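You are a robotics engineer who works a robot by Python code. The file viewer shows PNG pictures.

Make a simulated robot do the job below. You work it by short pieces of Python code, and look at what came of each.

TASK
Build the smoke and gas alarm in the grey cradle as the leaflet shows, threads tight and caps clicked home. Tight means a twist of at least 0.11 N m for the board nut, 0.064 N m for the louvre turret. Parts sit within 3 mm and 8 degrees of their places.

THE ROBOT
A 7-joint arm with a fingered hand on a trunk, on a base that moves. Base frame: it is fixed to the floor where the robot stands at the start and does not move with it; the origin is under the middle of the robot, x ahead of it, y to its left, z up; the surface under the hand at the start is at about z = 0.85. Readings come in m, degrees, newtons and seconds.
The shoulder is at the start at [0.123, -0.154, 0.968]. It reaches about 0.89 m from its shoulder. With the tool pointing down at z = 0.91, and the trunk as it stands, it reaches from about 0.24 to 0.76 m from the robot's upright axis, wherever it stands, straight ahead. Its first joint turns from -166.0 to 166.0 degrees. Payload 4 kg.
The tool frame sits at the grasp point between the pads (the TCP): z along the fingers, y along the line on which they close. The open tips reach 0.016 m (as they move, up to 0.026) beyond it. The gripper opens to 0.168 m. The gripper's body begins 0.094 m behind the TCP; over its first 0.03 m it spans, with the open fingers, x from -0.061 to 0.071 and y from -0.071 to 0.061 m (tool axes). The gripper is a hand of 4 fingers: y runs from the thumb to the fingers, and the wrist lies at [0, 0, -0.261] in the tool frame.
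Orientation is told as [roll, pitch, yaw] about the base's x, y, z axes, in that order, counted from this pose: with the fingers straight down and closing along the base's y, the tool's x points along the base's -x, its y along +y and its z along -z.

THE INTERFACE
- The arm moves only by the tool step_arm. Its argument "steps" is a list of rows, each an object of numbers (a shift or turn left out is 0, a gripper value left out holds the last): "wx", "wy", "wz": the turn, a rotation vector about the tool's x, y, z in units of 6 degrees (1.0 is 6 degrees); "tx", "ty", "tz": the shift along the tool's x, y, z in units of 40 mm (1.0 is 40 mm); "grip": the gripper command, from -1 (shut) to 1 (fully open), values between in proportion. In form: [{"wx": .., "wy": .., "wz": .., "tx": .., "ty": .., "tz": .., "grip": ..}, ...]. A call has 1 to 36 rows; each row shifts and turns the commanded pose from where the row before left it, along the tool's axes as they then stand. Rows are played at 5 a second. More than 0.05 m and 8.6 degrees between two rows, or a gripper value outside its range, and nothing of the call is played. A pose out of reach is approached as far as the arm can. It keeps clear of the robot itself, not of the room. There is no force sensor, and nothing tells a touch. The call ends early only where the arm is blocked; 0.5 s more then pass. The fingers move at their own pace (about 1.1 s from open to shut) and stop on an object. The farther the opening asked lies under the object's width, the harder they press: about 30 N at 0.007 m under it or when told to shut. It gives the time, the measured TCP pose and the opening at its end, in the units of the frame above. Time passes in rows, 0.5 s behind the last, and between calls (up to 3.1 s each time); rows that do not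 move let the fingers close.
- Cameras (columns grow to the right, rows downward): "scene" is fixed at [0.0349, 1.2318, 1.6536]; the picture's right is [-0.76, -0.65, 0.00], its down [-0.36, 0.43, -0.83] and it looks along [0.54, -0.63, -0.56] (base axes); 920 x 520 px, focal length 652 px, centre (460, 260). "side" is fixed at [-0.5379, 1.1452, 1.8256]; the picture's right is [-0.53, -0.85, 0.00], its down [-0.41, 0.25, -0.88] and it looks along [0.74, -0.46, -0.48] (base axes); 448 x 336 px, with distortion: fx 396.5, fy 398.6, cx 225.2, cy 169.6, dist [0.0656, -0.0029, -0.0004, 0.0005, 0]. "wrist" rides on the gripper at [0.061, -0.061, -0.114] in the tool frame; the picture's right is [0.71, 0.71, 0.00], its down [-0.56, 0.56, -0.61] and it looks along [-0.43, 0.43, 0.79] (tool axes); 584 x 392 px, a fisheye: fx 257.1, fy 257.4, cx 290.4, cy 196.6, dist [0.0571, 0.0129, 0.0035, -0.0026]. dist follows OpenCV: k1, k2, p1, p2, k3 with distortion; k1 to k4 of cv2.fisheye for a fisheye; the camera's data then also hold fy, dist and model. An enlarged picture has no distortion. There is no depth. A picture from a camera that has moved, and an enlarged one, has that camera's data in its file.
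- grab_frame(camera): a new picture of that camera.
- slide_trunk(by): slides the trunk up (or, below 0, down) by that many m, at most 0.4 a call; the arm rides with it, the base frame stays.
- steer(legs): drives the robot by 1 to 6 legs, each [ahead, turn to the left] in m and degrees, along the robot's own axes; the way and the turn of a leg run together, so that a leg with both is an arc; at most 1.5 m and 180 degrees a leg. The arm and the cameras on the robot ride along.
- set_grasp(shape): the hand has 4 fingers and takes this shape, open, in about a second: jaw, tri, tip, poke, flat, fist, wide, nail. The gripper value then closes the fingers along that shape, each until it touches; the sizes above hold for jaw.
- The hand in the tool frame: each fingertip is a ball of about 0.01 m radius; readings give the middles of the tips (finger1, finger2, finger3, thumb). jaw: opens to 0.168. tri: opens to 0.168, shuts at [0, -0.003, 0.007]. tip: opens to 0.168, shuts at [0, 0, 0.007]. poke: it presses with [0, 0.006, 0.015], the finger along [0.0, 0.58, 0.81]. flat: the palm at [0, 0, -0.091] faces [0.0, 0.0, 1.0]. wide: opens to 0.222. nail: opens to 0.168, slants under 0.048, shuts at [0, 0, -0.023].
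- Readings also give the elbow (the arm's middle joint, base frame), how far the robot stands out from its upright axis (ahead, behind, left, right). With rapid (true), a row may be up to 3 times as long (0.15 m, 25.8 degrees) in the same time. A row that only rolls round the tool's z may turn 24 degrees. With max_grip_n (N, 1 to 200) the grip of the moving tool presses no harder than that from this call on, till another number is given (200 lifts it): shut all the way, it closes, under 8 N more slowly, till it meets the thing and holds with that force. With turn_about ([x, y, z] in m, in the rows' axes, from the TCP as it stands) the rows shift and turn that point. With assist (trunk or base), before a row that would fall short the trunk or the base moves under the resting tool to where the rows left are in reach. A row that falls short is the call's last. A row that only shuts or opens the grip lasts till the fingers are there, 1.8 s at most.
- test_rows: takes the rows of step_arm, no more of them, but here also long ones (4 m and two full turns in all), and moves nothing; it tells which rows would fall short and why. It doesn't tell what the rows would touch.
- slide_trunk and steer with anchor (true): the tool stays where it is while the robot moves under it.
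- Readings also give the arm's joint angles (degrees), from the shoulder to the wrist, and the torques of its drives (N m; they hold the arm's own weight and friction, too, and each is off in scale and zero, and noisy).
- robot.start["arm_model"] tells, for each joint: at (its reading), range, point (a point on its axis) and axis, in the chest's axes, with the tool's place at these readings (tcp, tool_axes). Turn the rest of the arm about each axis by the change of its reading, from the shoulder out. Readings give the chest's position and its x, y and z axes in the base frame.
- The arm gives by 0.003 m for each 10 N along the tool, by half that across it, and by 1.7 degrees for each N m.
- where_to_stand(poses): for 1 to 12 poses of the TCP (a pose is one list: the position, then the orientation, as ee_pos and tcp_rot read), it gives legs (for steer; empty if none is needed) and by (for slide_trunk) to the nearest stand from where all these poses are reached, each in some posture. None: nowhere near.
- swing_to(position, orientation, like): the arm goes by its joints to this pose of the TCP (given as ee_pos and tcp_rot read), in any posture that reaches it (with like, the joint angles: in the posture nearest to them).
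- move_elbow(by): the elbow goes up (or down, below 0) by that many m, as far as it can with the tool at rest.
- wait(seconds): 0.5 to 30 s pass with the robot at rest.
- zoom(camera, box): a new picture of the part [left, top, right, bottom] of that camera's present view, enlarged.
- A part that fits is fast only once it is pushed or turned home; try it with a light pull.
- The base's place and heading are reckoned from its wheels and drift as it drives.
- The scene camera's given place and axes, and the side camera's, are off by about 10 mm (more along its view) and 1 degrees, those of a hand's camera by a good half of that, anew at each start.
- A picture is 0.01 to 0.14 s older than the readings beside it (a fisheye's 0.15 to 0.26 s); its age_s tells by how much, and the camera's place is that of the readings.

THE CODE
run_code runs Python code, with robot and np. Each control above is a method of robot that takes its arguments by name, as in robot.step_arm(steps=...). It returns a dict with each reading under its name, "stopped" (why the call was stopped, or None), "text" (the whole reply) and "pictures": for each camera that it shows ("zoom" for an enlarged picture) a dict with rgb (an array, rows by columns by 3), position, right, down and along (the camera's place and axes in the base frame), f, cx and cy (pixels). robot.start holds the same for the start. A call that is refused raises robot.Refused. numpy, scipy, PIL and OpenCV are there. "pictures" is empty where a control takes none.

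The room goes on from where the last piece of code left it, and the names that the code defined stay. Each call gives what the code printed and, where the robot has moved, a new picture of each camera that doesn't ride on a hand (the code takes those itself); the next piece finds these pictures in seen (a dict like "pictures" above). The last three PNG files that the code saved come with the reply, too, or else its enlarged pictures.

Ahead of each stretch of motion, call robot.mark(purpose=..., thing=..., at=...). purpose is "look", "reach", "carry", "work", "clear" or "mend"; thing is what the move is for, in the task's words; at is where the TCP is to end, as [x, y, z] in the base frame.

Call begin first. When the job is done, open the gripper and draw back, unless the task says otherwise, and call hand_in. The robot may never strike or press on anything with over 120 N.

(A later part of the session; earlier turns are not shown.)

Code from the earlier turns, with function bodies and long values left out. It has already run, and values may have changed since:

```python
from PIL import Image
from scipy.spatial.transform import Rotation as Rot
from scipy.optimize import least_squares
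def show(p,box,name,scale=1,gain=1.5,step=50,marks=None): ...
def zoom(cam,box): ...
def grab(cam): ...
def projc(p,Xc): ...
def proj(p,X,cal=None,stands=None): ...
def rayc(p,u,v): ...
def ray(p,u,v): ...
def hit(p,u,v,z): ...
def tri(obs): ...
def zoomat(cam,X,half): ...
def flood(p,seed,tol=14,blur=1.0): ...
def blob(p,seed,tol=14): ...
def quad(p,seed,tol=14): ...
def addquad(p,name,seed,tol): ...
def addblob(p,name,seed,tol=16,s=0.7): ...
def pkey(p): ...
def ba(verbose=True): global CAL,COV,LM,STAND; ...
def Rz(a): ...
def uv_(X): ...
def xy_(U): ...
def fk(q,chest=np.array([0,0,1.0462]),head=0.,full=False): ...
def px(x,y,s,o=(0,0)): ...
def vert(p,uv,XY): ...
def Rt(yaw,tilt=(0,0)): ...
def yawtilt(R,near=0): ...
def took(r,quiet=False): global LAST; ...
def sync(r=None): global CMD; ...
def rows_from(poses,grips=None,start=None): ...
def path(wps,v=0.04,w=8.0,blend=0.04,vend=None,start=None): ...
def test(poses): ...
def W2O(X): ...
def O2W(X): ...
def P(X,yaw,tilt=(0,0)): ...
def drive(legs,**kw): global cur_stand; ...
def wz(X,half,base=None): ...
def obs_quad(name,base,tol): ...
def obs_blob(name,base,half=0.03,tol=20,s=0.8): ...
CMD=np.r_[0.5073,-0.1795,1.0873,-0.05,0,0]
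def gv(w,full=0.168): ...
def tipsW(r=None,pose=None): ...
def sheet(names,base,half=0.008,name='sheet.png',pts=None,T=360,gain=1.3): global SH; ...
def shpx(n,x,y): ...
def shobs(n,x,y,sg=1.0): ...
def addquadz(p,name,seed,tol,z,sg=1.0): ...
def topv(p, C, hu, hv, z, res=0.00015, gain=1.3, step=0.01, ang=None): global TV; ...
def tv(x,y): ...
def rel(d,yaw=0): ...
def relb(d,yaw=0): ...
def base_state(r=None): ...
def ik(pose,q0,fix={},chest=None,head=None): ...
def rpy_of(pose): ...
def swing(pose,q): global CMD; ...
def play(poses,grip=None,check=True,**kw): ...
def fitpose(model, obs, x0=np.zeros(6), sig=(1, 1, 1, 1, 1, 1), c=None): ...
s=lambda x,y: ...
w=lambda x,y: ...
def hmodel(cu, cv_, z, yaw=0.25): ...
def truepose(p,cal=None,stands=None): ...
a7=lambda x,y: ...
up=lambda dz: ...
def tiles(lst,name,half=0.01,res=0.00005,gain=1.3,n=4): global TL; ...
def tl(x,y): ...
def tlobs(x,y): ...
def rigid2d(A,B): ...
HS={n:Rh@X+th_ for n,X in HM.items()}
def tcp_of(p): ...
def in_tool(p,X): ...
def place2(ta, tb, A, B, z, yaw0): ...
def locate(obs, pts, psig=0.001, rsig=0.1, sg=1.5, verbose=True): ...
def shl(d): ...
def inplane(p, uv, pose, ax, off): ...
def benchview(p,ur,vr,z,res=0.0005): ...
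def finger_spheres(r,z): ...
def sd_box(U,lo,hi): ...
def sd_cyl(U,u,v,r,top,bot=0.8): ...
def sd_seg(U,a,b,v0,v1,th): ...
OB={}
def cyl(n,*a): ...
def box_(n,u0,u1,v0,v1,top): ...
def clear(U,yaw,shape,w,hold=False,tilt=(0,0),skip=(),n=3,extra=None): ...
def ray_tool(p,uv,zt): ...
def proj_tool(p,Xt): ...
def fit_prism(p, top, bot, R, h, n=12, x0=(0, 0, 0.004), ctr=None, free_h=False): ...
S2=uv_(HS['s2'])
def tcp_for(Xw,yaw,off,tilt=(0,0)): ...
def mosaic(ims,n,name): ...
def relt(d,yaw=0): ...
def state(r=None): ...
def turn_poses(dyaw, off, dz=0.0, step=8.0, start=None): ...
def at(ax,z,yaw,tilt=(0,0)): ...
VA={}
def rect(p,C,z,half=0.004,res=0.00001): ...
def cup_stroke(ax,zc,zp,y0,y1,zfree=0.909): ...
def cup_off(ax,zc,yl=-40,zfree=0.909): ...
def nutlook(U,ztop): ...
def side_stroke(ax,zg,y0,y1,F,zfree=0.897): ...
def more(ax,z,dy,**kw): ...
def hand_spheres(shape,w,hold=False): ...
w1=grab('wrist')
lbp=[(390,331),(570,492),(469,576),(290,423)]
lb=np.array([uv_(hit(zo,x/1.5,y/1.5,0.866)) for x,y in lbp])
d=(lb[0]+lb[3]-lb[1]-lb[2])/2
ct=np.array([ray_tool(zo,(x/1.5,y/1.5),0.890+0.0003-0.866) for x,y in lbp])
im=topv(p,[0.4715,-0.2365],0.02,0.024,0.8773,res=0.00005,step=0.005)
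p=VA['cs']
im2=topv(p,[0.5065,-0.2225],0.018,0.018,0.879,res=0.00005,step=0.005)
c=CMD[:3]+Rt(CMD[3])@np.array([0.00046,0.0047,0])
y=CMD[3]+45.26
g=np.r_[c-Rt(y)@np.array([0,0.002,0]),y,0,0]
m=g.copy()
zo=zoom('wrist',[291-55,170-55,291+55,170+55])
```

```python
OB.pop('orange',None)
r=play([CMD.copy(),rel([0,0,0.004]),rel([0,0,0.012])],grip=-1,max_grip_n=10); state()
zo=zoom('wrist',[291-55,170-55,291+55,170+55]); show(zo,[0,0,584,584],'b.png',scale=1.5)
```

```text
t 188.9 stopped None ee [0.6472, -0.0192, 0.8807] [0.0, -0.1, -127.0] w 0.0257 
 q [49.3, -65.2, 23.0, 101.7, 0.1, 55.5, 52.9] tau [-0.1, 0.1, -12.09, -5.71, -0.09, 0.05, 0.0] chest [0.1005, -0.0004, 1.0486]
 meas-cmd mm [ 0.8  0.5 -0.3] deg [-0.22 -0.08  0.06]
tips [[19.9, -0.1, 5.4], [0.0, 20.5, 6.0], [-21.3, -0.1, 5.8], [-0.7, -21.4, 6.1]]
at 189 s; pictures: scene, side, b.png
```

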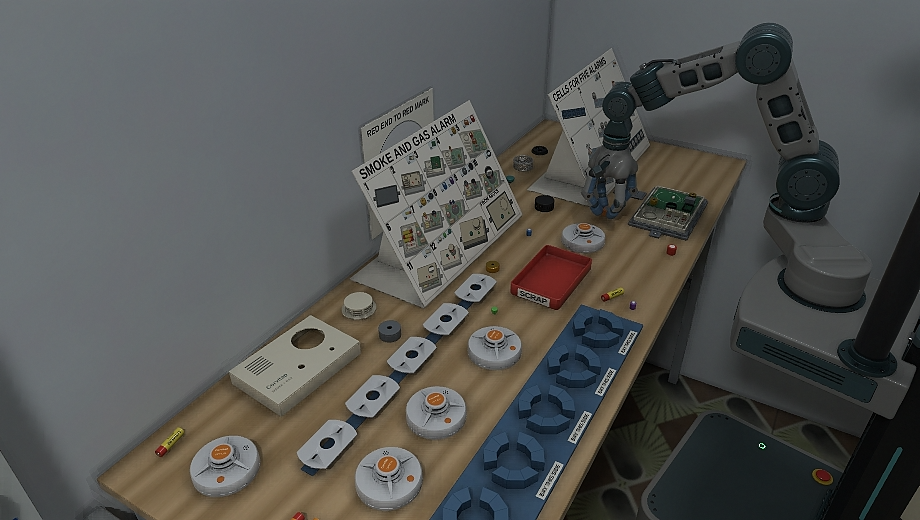

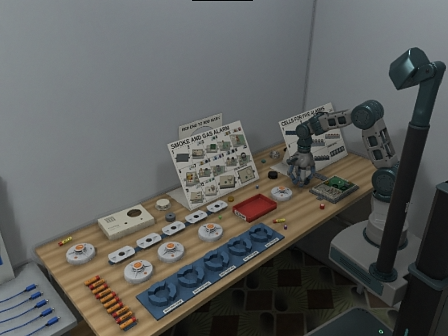

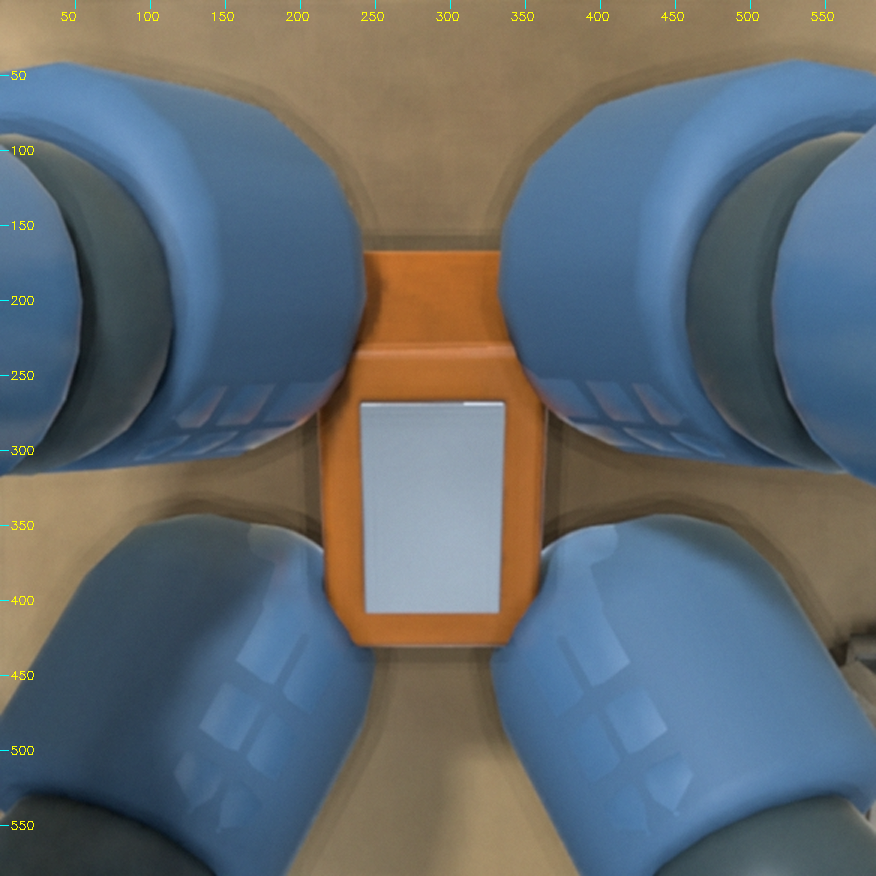

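```python
def fit_rigid(p,model,pix,x0,sig=None):
    # model points in tool-aligned frame; returns centre (tool), rotvec deg
    model=np.asarray(model,float); pix=np.asarray(pix,float)
    def f(x):
        r=(proj_tool(p,x[:3]+model@Rot.from_rotvec(x[3:]).as_matrix().T)-pix).ravel()
        return r if sig is None else np.r_[r,(x-x0)/sig]
    s=least_squares(f,x0,x_scale=[1e-3]*3+[.05]*3); print('c mm',(s.x[:3]*1000).round(2),'rot',np.degrees(s.x[3:]).round(2),'rms',np.sqrt(np.mean(s.fun**2)).round(2)); return s.x
ex=np.array([1,1,0])/2**.5; ey=np.array([-1,1,0])/2**.5
lab=[-.005*ex-.009*ey,.005*ex-.009*ey,.005*ex+.009*ey,-.005*ex+.009*ey]
xo=fit_rigid(zo,lab,np.array([(361,403),(505,402),(499,613),(366,613)])/1.5,np.array([0,0,0.002,0,0,0.]))
OT=xo[:3].copy()
RS=xy_([0.4703,-0.2373,0.8763]); yaw=-125.7
Xh=tcp_for(RS+[0,0,0.013],yaw,OT+[0,0,0.0143])
print(uv_(Xh))
robot.mark(purpose='carry',thing='orange sensor',at=[float(x) for x in W2O(Xh-[0,0,0.015])])
a=CMD.copy(); a[2]=0.915
ps=path([a,P(Xh+xy_([0.015,0.01,0.013]),yaw),P(Xh,yaw)],v=0.035,blend=0.025)
print(len(ps),min(clear(uv_(O2W(p[:3])),p[3],'jaw',0.023,n=1)[0] for p in ps[2:]))
r=play(ps); state()
w3=grab('wrist'); show(w3,[0,0,584,392],'a.png',scale=2)
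z3=zoom('wrist',[291-55,155-55,291+55,155+55]); show(z3,[0,0,584,584],'b.png',scale=2)
```

```text
c mm [-1.    1.01  4.05] rot [-0.35 -1.1   0.28] rms 0.14
[ 0.47030395 -0.23587691  0.90765348]
9 (10.1, 'relay', 'f29')
t 191.2 stopped None ee [0.5042, -0.1511, 0.9093] [0.1, -0.1, -126.0] w 0.0253 
 q [69.5, -70.6, -0.5, 127.0, 0.3, 53.5, 36.7] tau [-0.15, 0.07, -6.84, -5.51, 0.06, 0.1, 0.01] chest [0.1006, -0.0004, 1.0486]
 meas-cmd mm [0.  1.9 1.6] deg [-0.26 -0.14 -0.02]
tips [[19.9, -0.1, 5.4], [0.0, 20.5, 6.0], [-21.3, -0.1, 5.8], [-0.7, -21.4, 6.1]]
at 191 s; pictures: scene, side, a.png, b.png
```

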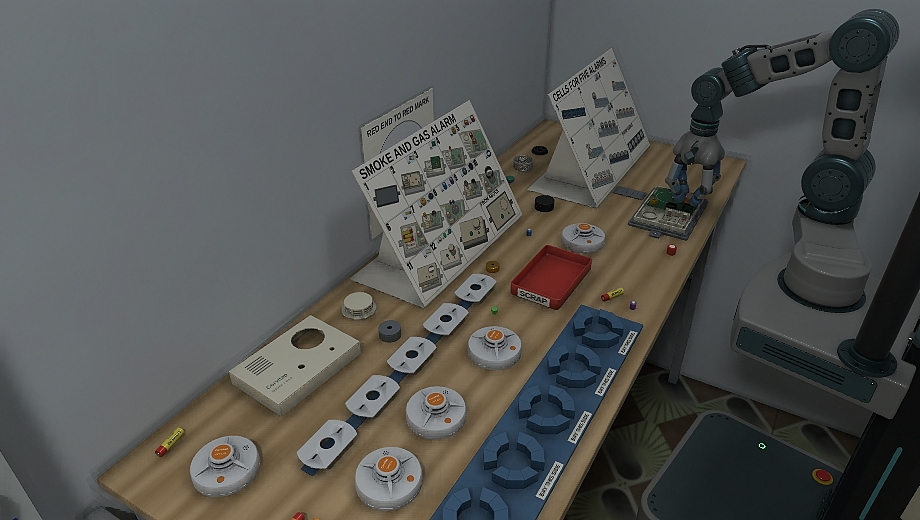

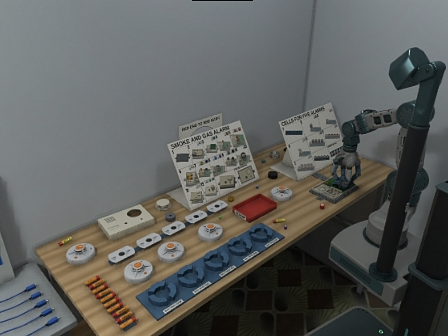

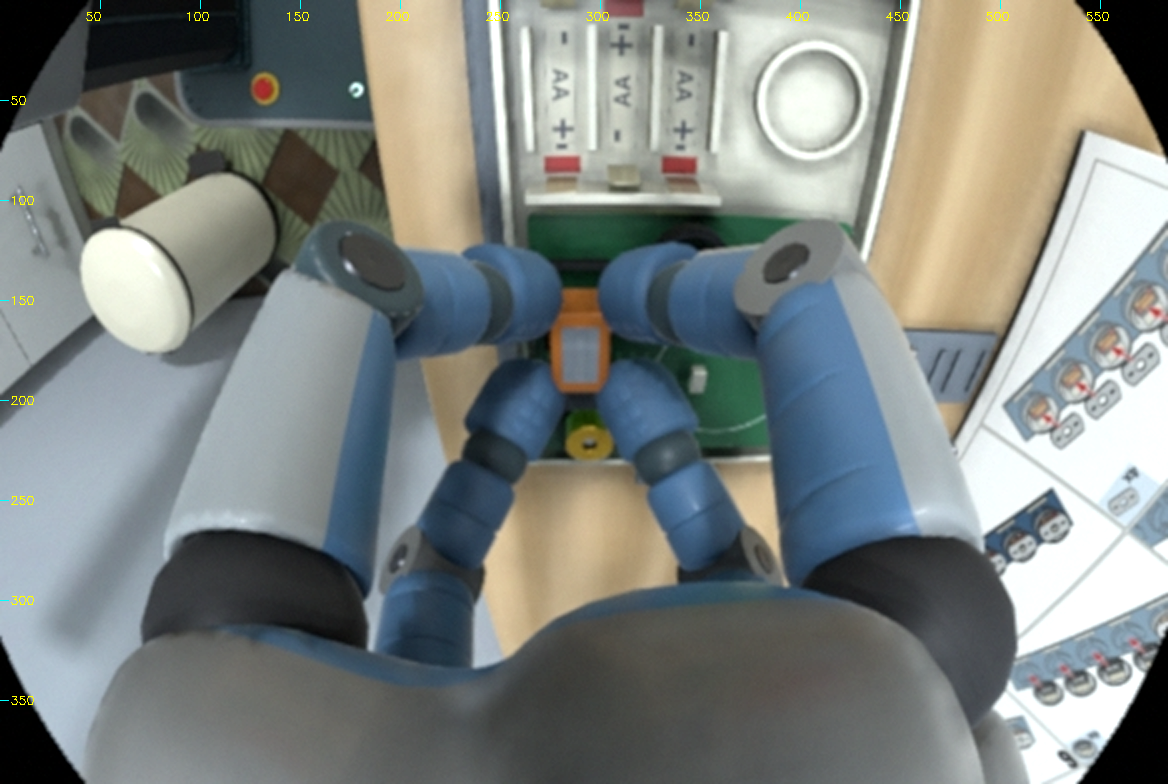

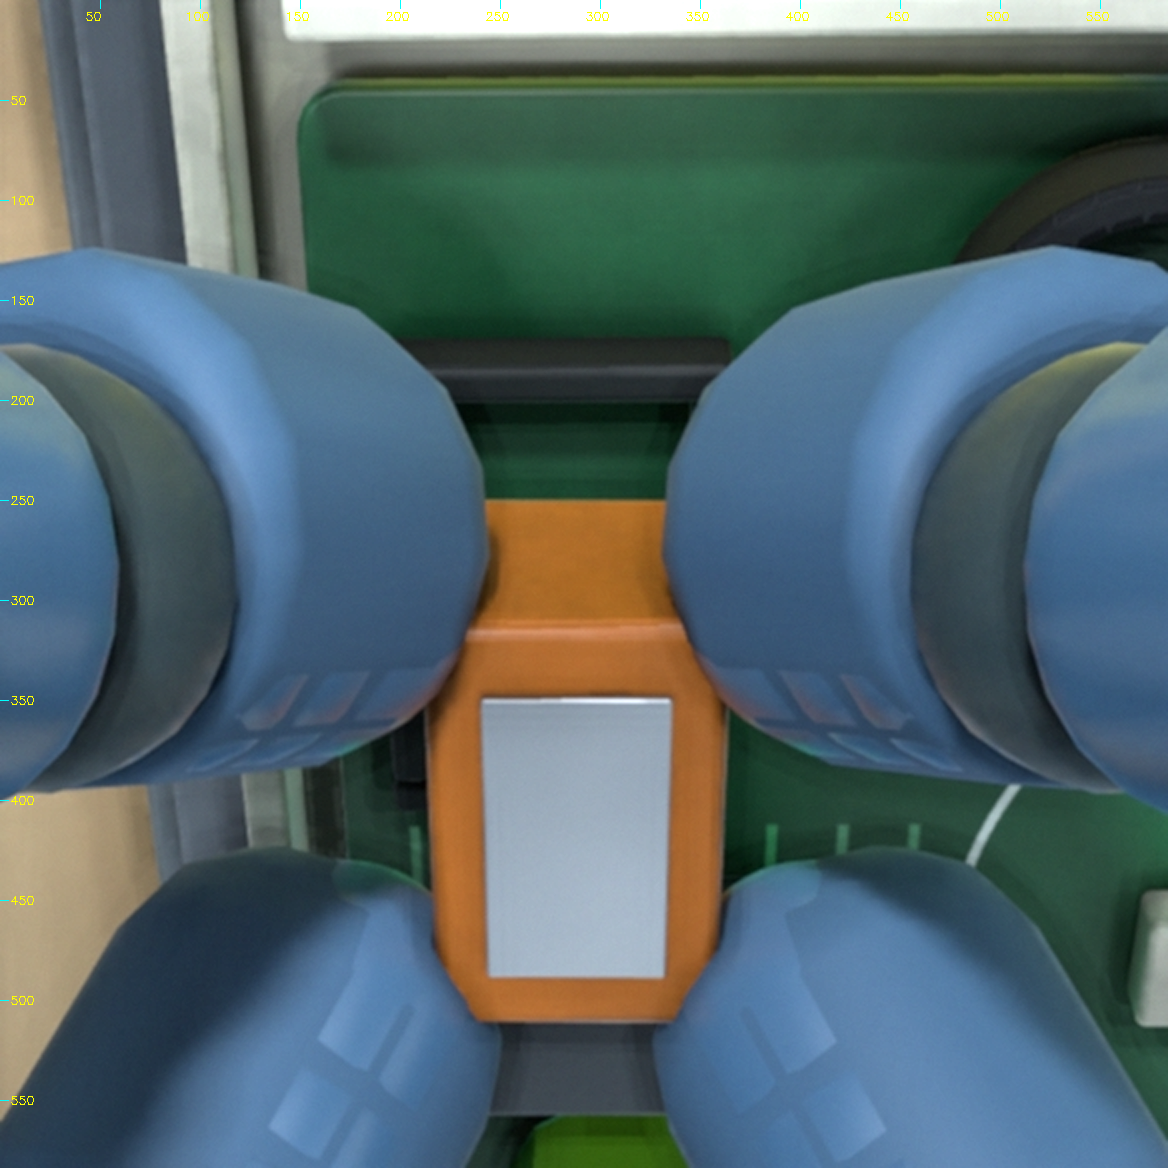

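```python
VC={n:wz(xy_(U),h,w3) for n,U,h in [('bay',[0.4835,-0.17,0.868],0.04),('bayR',[0.4835,-0.195,0.868],0.032),('ring',[0.5415,-0.17,0.868],0.026),('n2',[0.4743,-0.2906,0.883],0.012),('r3',[0.4655,-0.192,0.865],0.01),('r1',[0.5015,-0.192,0.865],0.01),('r2',[0.4835,-0.149,0.865],0.01)]}
mk={'r3':['r3NR','r3FR'],'r1':['r1NR','r1FR'],'r2':['r2NL','r2FL'],'n2':['s2t']}
mosaic([show(VC[n],[0,0,584,584],None,marks=[proj(VC[n],HS[k]) for k in mk.get(n,[])]) for n in ['r3','r1','r2','n2','bay','ring']],3,'a.png')
```

```text
at 191 s; pictures: a.png
```

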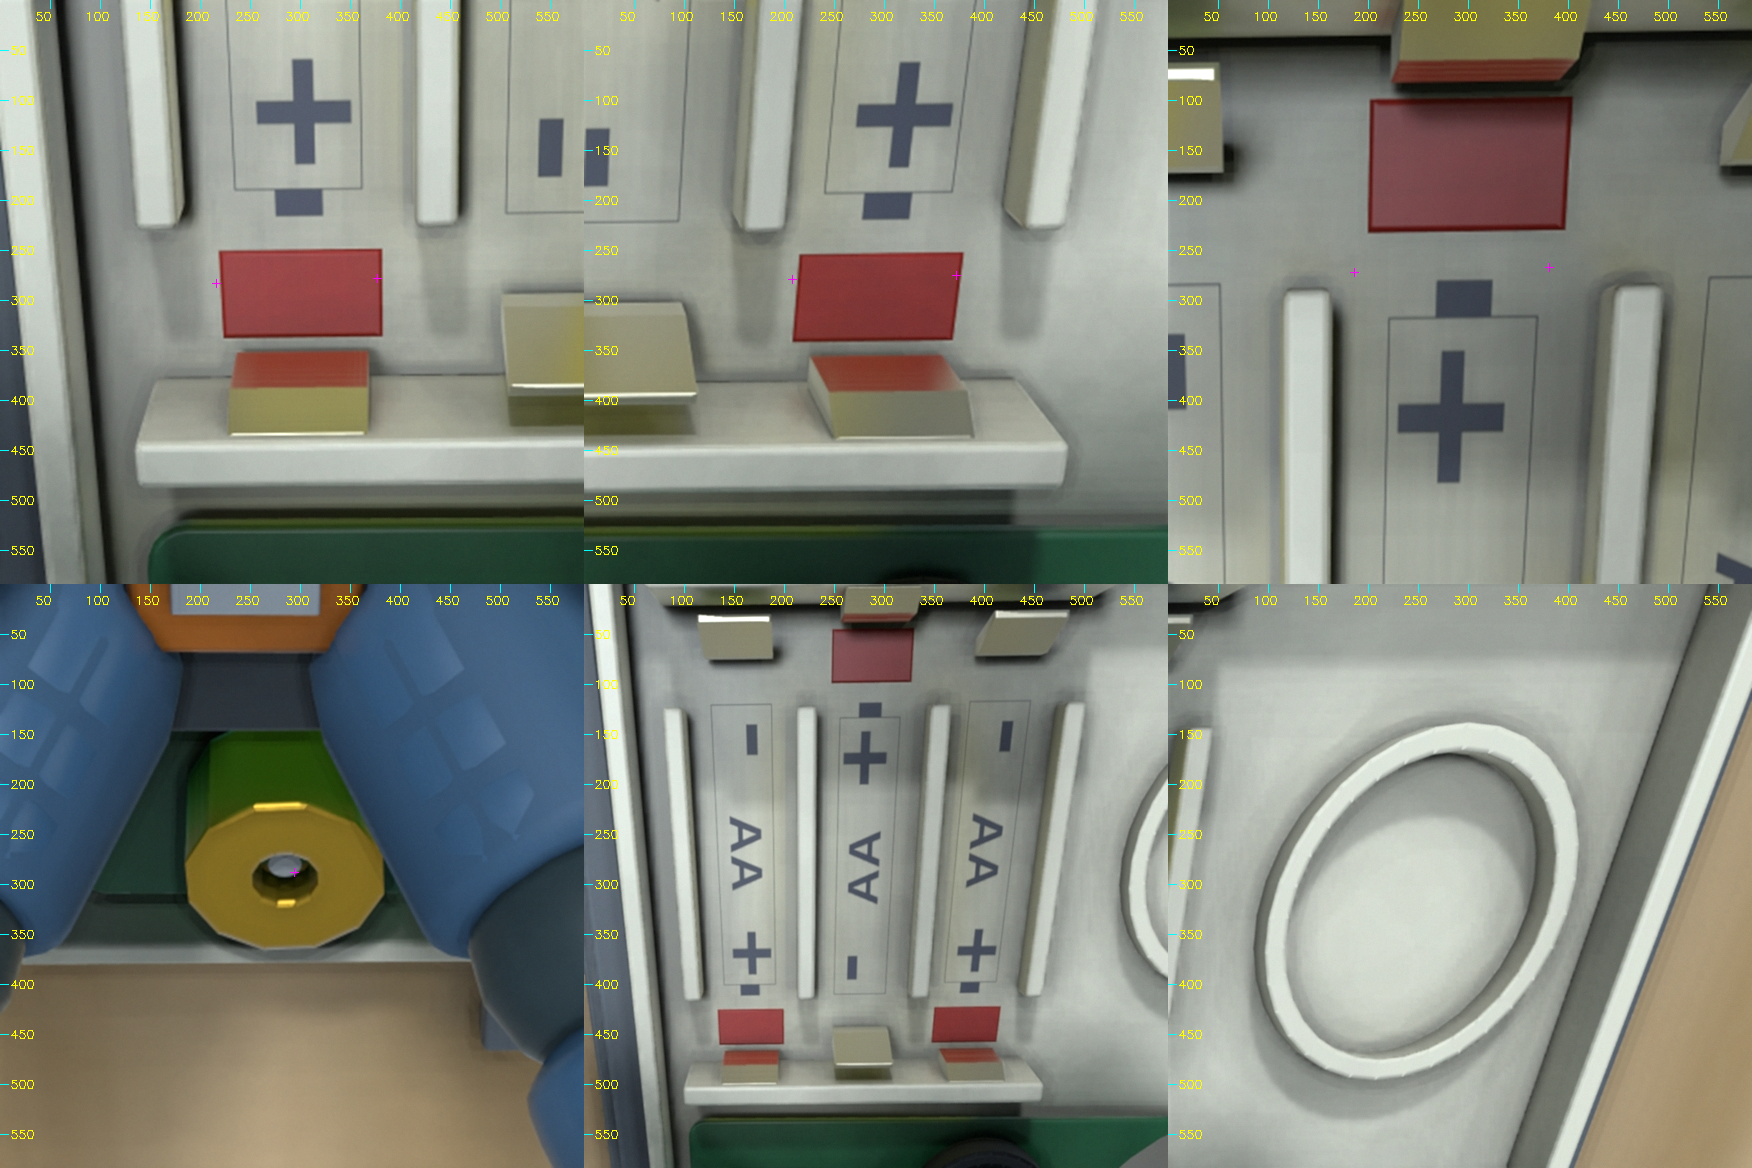

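```python
A=np.array
locate([('r3FR',VC['r3'],A([219.5,251])),('r3NR',VC['r3'],A([382,249])),('r1FR',VC['r1'],A([800-584,254])),('r1NR',VC['r1'],A([963-584,252.5])),('r2FL',VC['r2'],A([1368-1168,233])),('r2NL',VC['r2'],A([1566-1168,230])),('s2t',VC['n2'],A([284,866-584]))],HS,psig=0.002,rsig=0.15,sg=2.0)
t,R=tcp_of(w3); print('tcp',uv_(t),'cmd',uv_(O2W(CMD[:3])),yawtilt(R,-125))
B=lambda x,y,z_,p=z3,s=2: uv_(hit(p,x/s,y/s,z_))
print('wall outer top R',B(731,368,0.8763),'base R',B(728,338,0.8723),'inner',B(600,402,0.8763),B(450,403,0.8763),B(690,401.5,0.8763),'far-left top',B(394,783,0.8763),B(398,806,0.8723))
xo=fit_rigid(z3,lab,np.array([(481,699),(671,698),(665,977),(488,977)])/2,np.array([0,0,0.002,0,0,0.]))
for zt in (0.002,0.003,0.004):
    c=np.mean([ray_tool(z3,q,zt) for q in np.array([(481,699),(671,698),(665,977),(488,977)])/2],0)
    e=ray_tool(z3,(576/2,500/2),zt+0.0143); print(zt,uv_(t+R@c),'bottom edge',uv_(t+R@e),'len',uv_(t+R@e)[1]-uv_(t+R@c)[1])
```

```text
cam shift (uvz mm) [-0.49 -2.21 -0.24] [ 0.17  0.29 -0.45] res px [-0.5, 2.6, -0.4, 1.4, -0.5, 1.8, 1.5, 0.4, -0.5, -1.4, -1.6, -1.6, 3.0, -3.3]
tcp [ 0.47085288 -0.23527125  0.90976295] cmd [ 0.47030395 -0.23587691  0.90765348] (np.float64(-125.2802277716879), array([-0.04428704, -0.0461381 ]))
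wall outer top R [ 0.48022917 -0.22202806  0.8763    ] base R [ 0.48022929 -0.22182079  0.8723    ] inner [ 0.47233672 -0.22417522  0.8763    ] [ 0.4632174  -0.22419706  0.8763    ] [ 0.47780653 -0.2241686   0.8763    ] far-left top [ 0.45851808 -0.25141897  0.8763    ] [ 0.45836577 -0.25584287  0.8723    ]
c mm [-0.84  0.8   3.67] rot [-0.59 -0.79  0.08] rms 0.12
0.002 [ 0.47082573 -0.23532719  0.90776299] bottom edge [ 0.47087815 -0.22220642  0.89345156] len 0.013120773437923061
0.003 [ 0.47082335 -0.2359945   0.90676358] bottom edge [ 0.47087644 -0.22270025  0.89245199] len 0.01329424544262317
0.004 [ 0.47082098 -0.2366618   0.90576416] bottom edge [ 0.47087472 -0.22319408  0.89145243] len 0.01346771744732328
at 191 s; pictures: none, as the robot has not moved
```

```python
x0=fit_rigid(zo,lab,np.array([(362,383),(503,383),(498,593),(367,593)])/1.5,np.array([0,0,0.002,0,0,0.]))
dz=0.8925-0.8763-0.0035
g=relb([-0.0015,-0.0020,-dz],-0.2)
r=play(path([relb([-0.0015,-0.002,-0.005],-0.2),g],v=0.006,blend=0.003)); state()
w4=grab('wrist'); z4=zoom('wrist',[291-55,155-55,291+55,155+55]); show(z4,[0,0,584,584],'b.png',scale=2)
```

```text
c mm [-1.23  1.21  7.15] rot [-1.32 -1.32  0.17] rms 0.01
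t 192.4 stopped None ee [0.5029, -0.1536, 0.8942] [0.0, -0.2, -126.0] w 0.0253 
 q [69.7, -70.3, 1.0, 128.4, 0.3, 50.6, 36.2] tau [-0.11, -0.04, -7.47, -4.89, 0.0, -0.06, 0.02] chest [0.1005, -0.0004, 1.0486]
 meas-cmd mm [-0.1  1.7 -0.8] deg [-0.06 -0.16  0.12]
tips [[19.9, -0.1, 5.4], [0.0, 20.5, 6.0], [-21.3, -0.1, 5.8], [-0.7, -21.4, 6.1]]
at 192 s; pictures: scene, side, b.png
```

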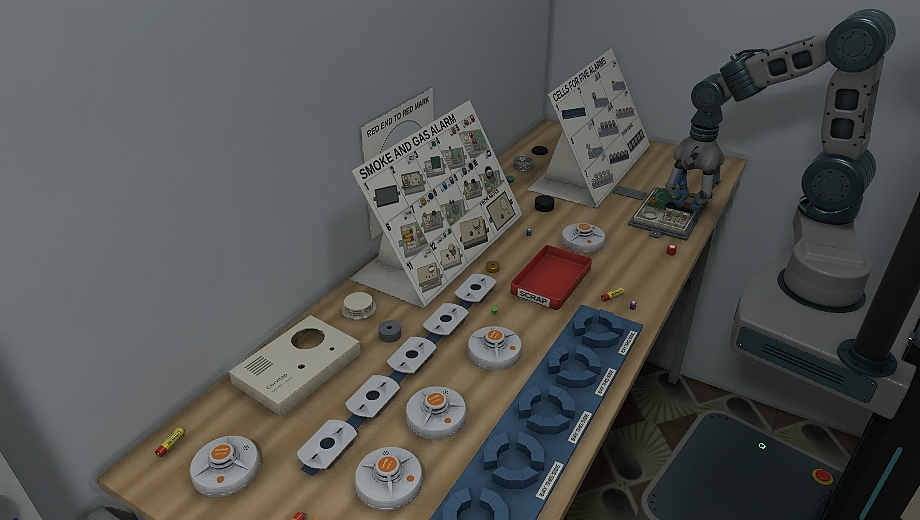

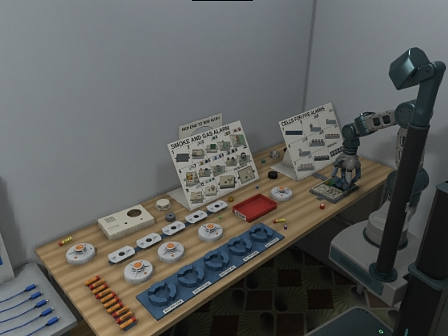

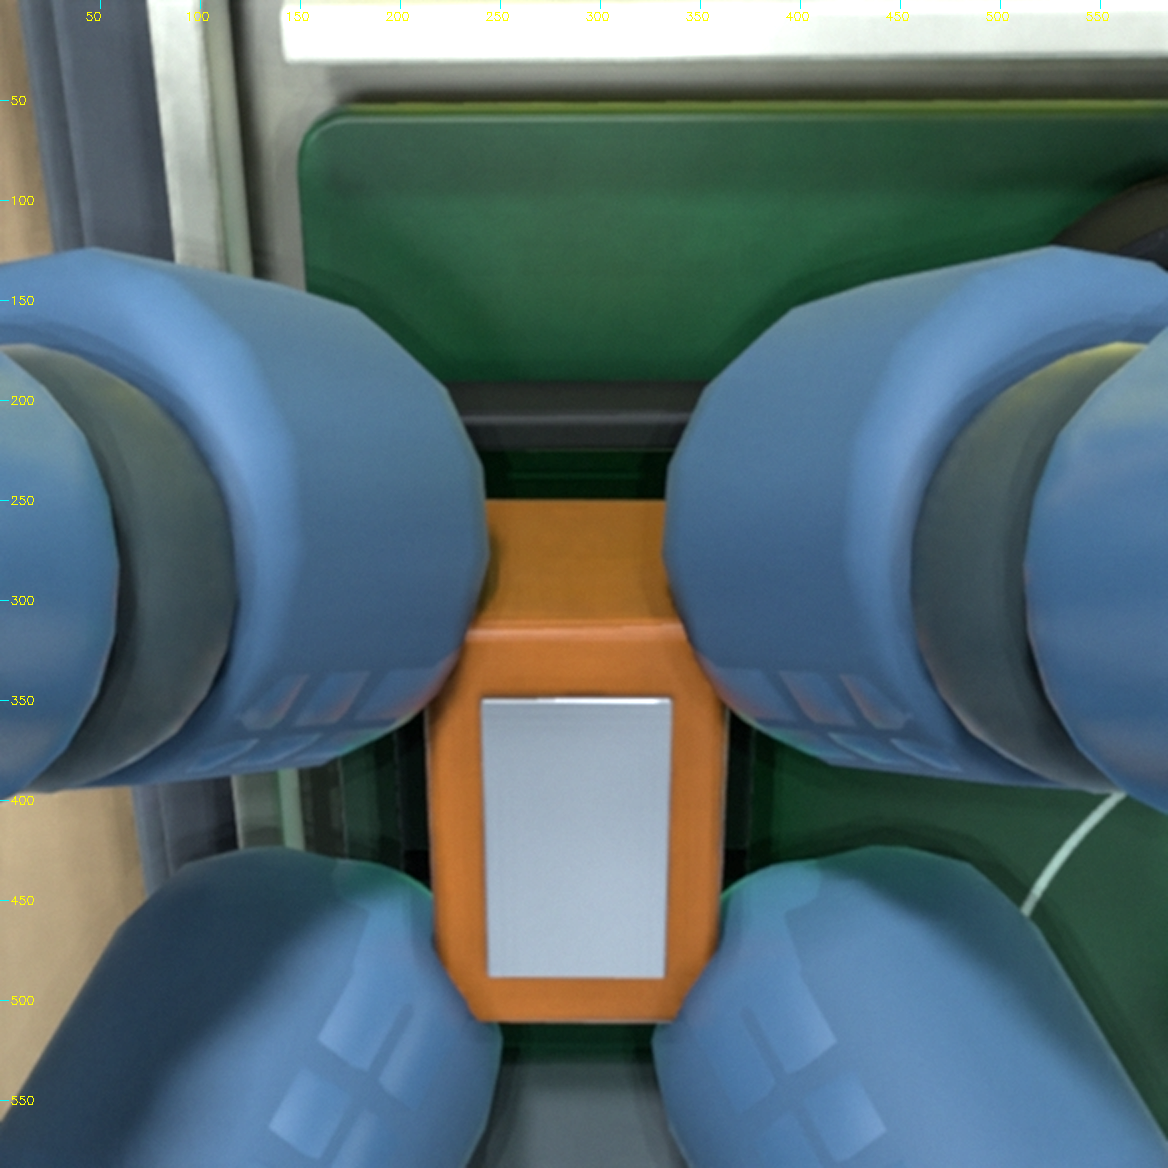

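```python
r=play([relb([0,0.0001,-0.0025]),relb([0,0.0002,-0.0048])]); state()
z4=zoom('wrist',[291-55,155-55,291+55,155+55]); show(z4,[130,130,450,560],'b.png',scale=2.5,gain=2.2)
```

```text
t 193.1 stopped None ee [0.5025, -0.1547, 0.8904] [0.1, -0.2, -126.0] w 0.0253 
 q [69.7, -70.4, 1.3, 128.9, 0.4, 49.7, 36.4] tau [-0.01, -0.5, -7.37, -4.78, -0.01, 0.02, 0.01] chest [0.1005, -0.0004, 1.0486]
 meas-cmd mm [-0.5  0.4  0.2] deg [-0.06 -0.22  0.04]
tips [[19.9, -0.1, 5.4], [0.0, 20.5, 6.0], [-21.3, -0.1, 5.8], [-0.7, -21.4, 6.1]]
at 193 s; pictures: scene, side, b.png
```

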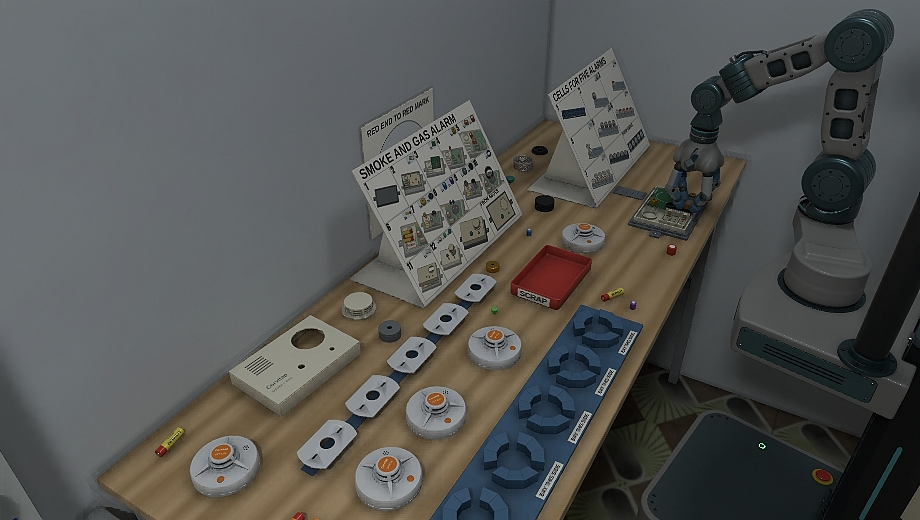

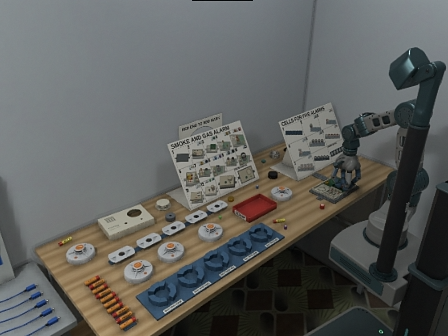

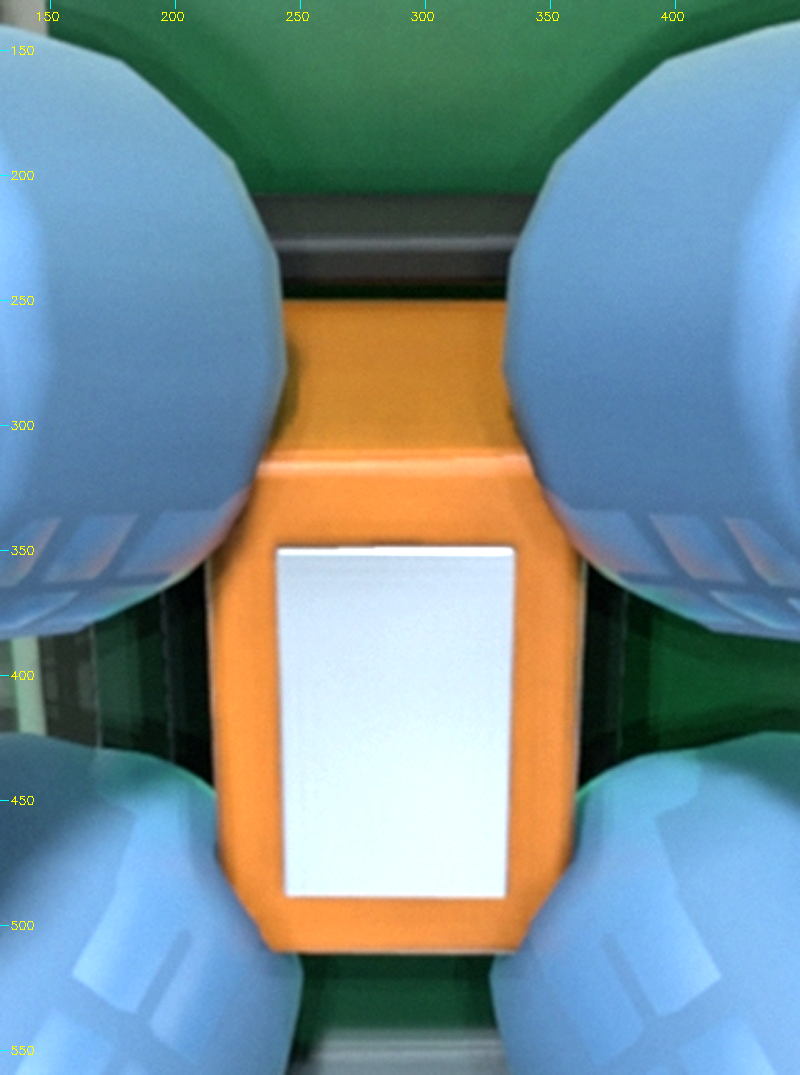

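```python
r=play([relb([0,0,-0.002]),relb([0,0,-0.004])]); state()
z4=zoom('wrist',[291-55,155-55,291+55,155+55]); show(z4,[130,130,450,560],'b.png',scale=2.5,gain=2.2)
zs=zoomat('scene',RS,0.02); show(zs,[300,130,650,400],'c.png',scale=3,gain=2.2)
```

```text
t 193.7 stopped None ee [0.5031, -0.1535, 0.8893] [0.1, -0.1, -126.1] w 0.0253 
 q [69.6, -70.4, 1.6, 129.1, 0.4, 49.3, 36.3] tau [-0.45, 0.18, -5.67, -3.64, -0.06, -0.14, -0.06] chest [0.1002, -0.0004, 1.0487]
 meas-cmd mm [0.1 1.6 3.1] deg [-0.16 -0.14 -0.02]
tips [[19.9, -0.1, 5.4], [0.0, 20.5, 6.0], [-20.5, -0.3, 6.5], [-0.7, -21.4, 6.1]]
at 194 s; pictures: scene, side, b.png, c.png
```

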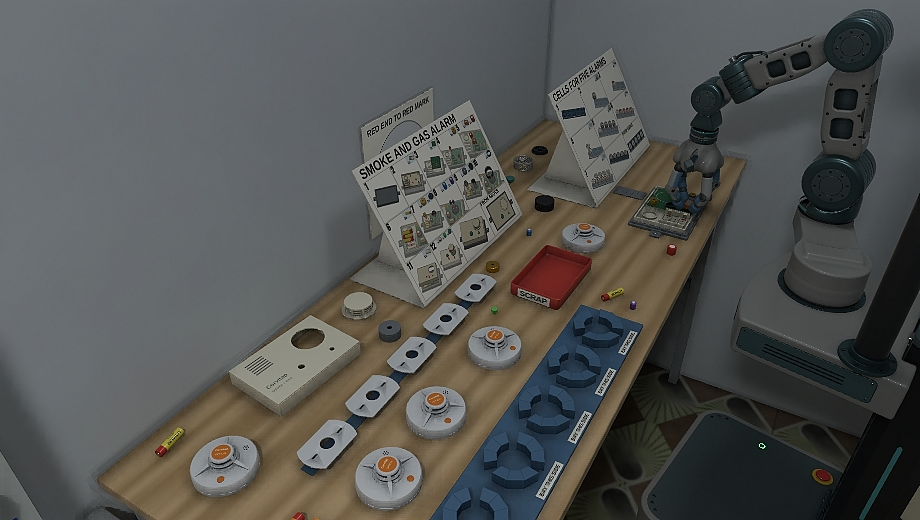

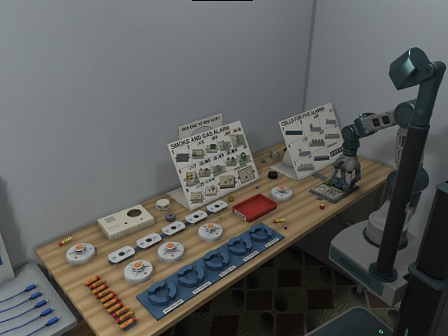

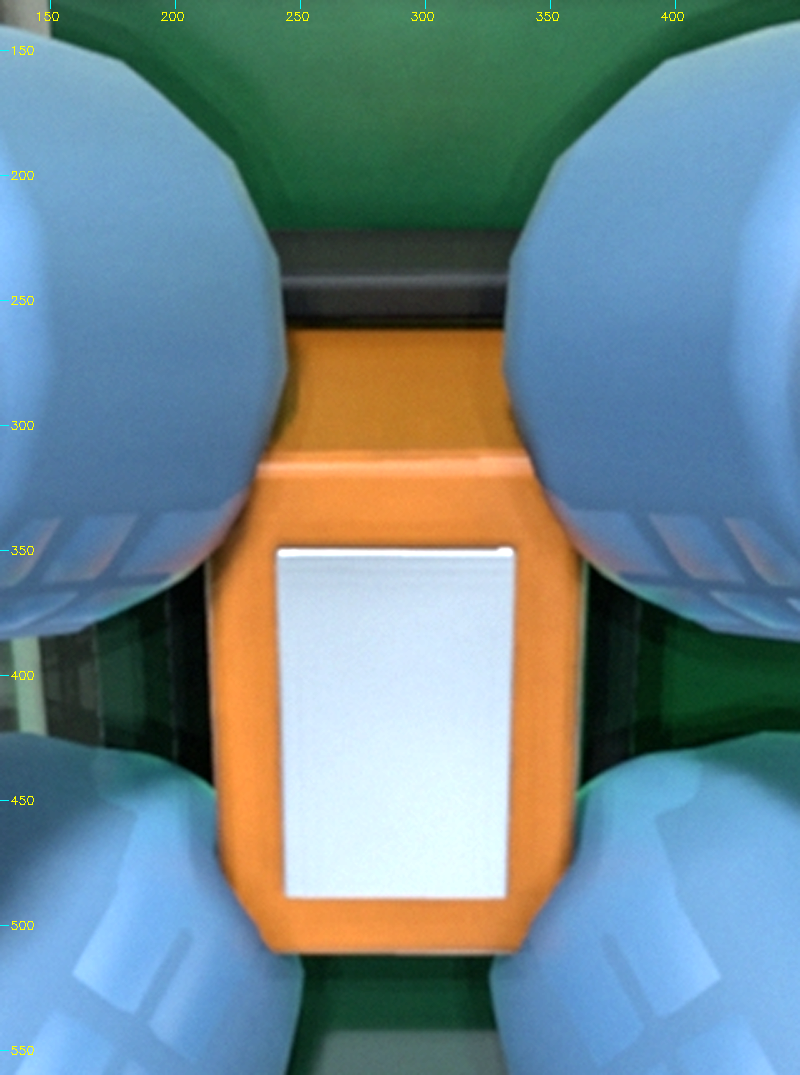

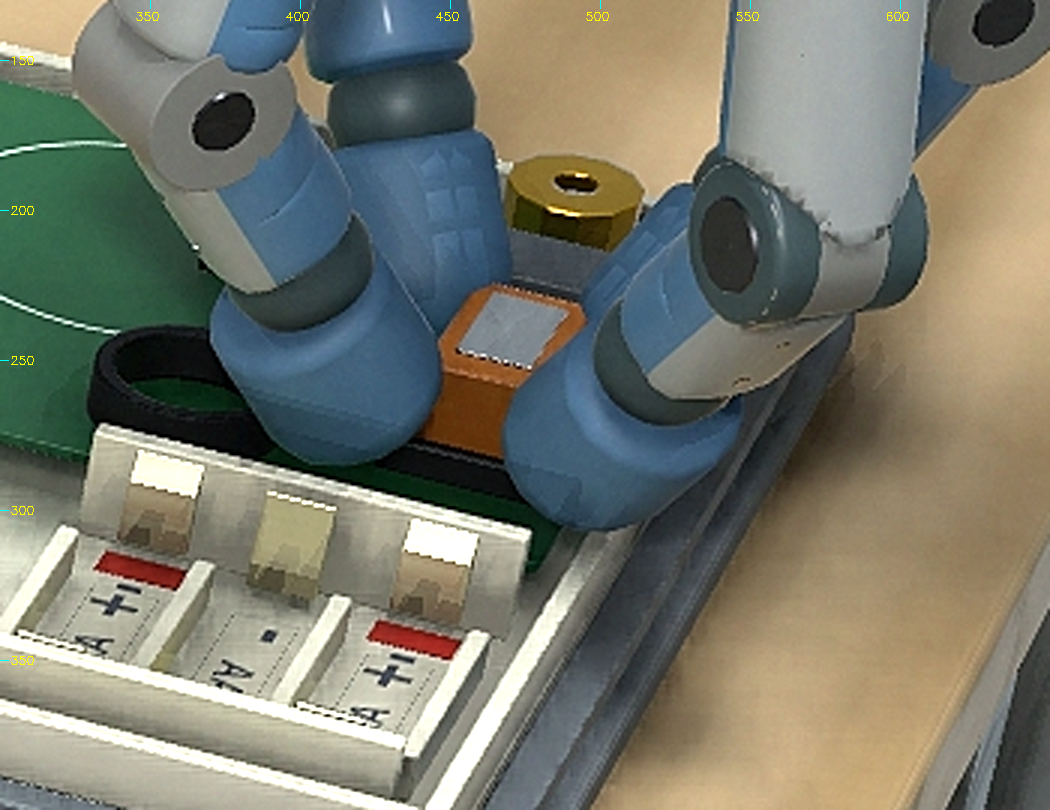

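```python
OC=CMD[:3]+Rt(CMD[3])@np.array([0.0005,-0.0005,0.001]); print(uv_(O2W(OC)))
y=CMD[3]
ps=[rel([0,0,0.002]),rel([0,0,0.004]),rel([0,0,0.008]),at(OC,0.902,y),at(OC,0.908,y)]
r=play(ps,grip=gv(0.029),max_grip_n=200); state()
w5=grab('wrist'); z5=zoom('wrist',[291-55,155-55,291+55,155+55]); show(z5,[130,100,450,560],'b.png',scale=2.5,gain=2)
zs=zoomat('scene',RS,0.02); show(zs,[300,130,650,400],'c.png',scale=3,gain=2.2)
```

```text
[ 0.46881259 -0.23696986  0.88515348]
t 195.2 stopped None ee [0.5027, -0.1535, 0.9079] [0.1, -0.1, -126.0] w 0.0291 
 q [69.4, -70.1, -1.1, 127.6, 0.4, 53.4, 36.3] tau [-0.18, -0.03, -6.84, -5.26, -0.09, 0.01, 0.0] chest [0.1005, -0.0004, 1.0486]
 meas-cmd mm [-0.2  0.9 -0.1] deg [-0.06 -0.14 -0.02]
tips [[23.6, 0.0, 5.4], [0.6, 23.2, 5.7], [-23.3, 0.2, 5.5], [-0.6, -23.1, 5.5]]
at 195 s; pictures: scene, side, b.png, c.png
```

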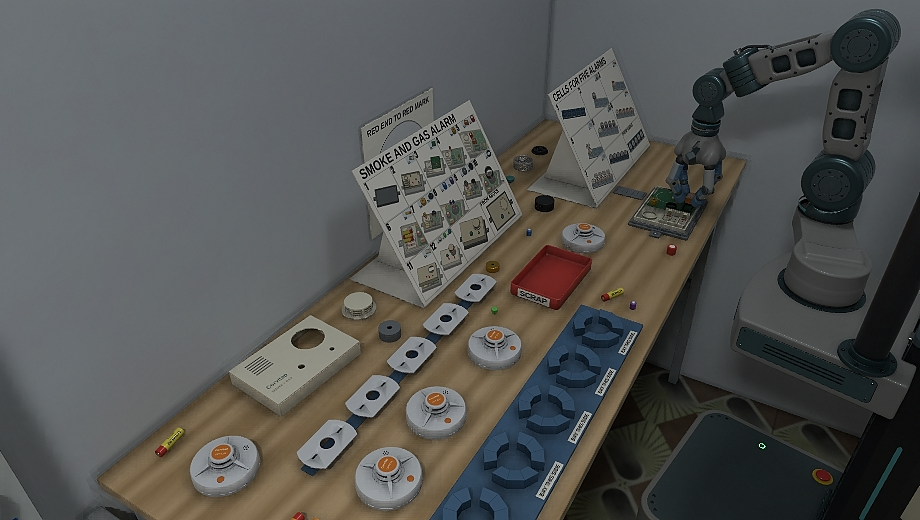

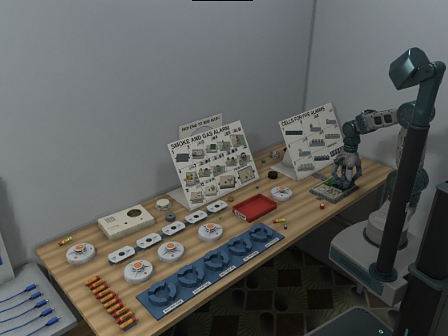

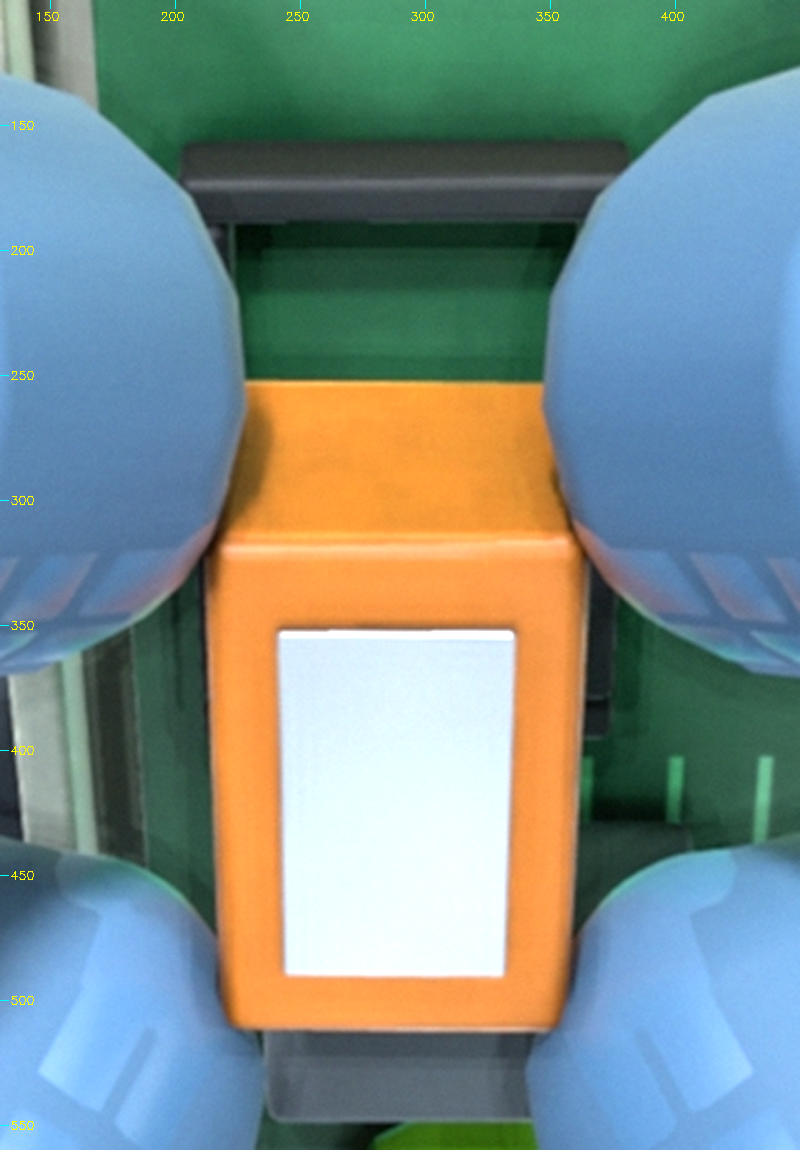

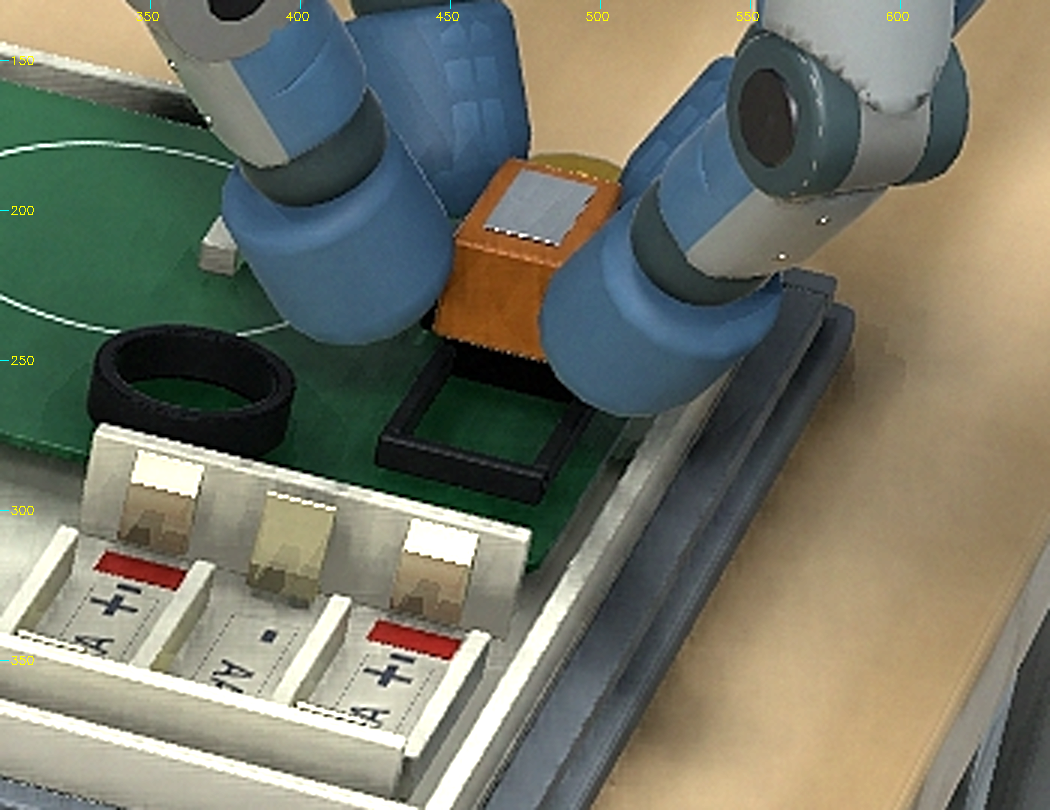

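```python
robot.mark(purpose='mend',thing='orange sensor',at=[float(OC[0]),float(OC[1]),0.888])
I=OC-Rt(y)@np.array([0.0005,-0.0005,0.001])
r=play(path([at(I,0.900,y),at(I,0.8875,y)],v=0.007,blend=0.003,vend=[.6,.4,.2])); state()
z4=zoom('wrist',[291-55,155-55,291+55,155+55]); show(z4,[130,130,450,560],'a.png',scale=2,gain=2.2)
```

```text
t 196.8 stopped None ee [0.5027, -0.1544, 0.8889] [0.1, -0.2, -126.0] w 0.029 
 q [69.1, -69.8, 1.2, 129.3, 0.4, 49.4, 36.2] tau [0.51, 0.09, -5.96, -3.93, 0.29, -0.18, 0.02] chest [0.1003, -0.0003, 1.0486]
 meas-cmd mm [-0.3  0.7  1.4] deg [-0.06 -0.22  0.04]
tips [[21.7, -0.5, 6.1], [-0.6, 22.4, 5.6], [-21.7, 0.3, 5.1], [-0.6, -23.1, 5.5]]
at 197 s; pictures: scene, side, a.png
```

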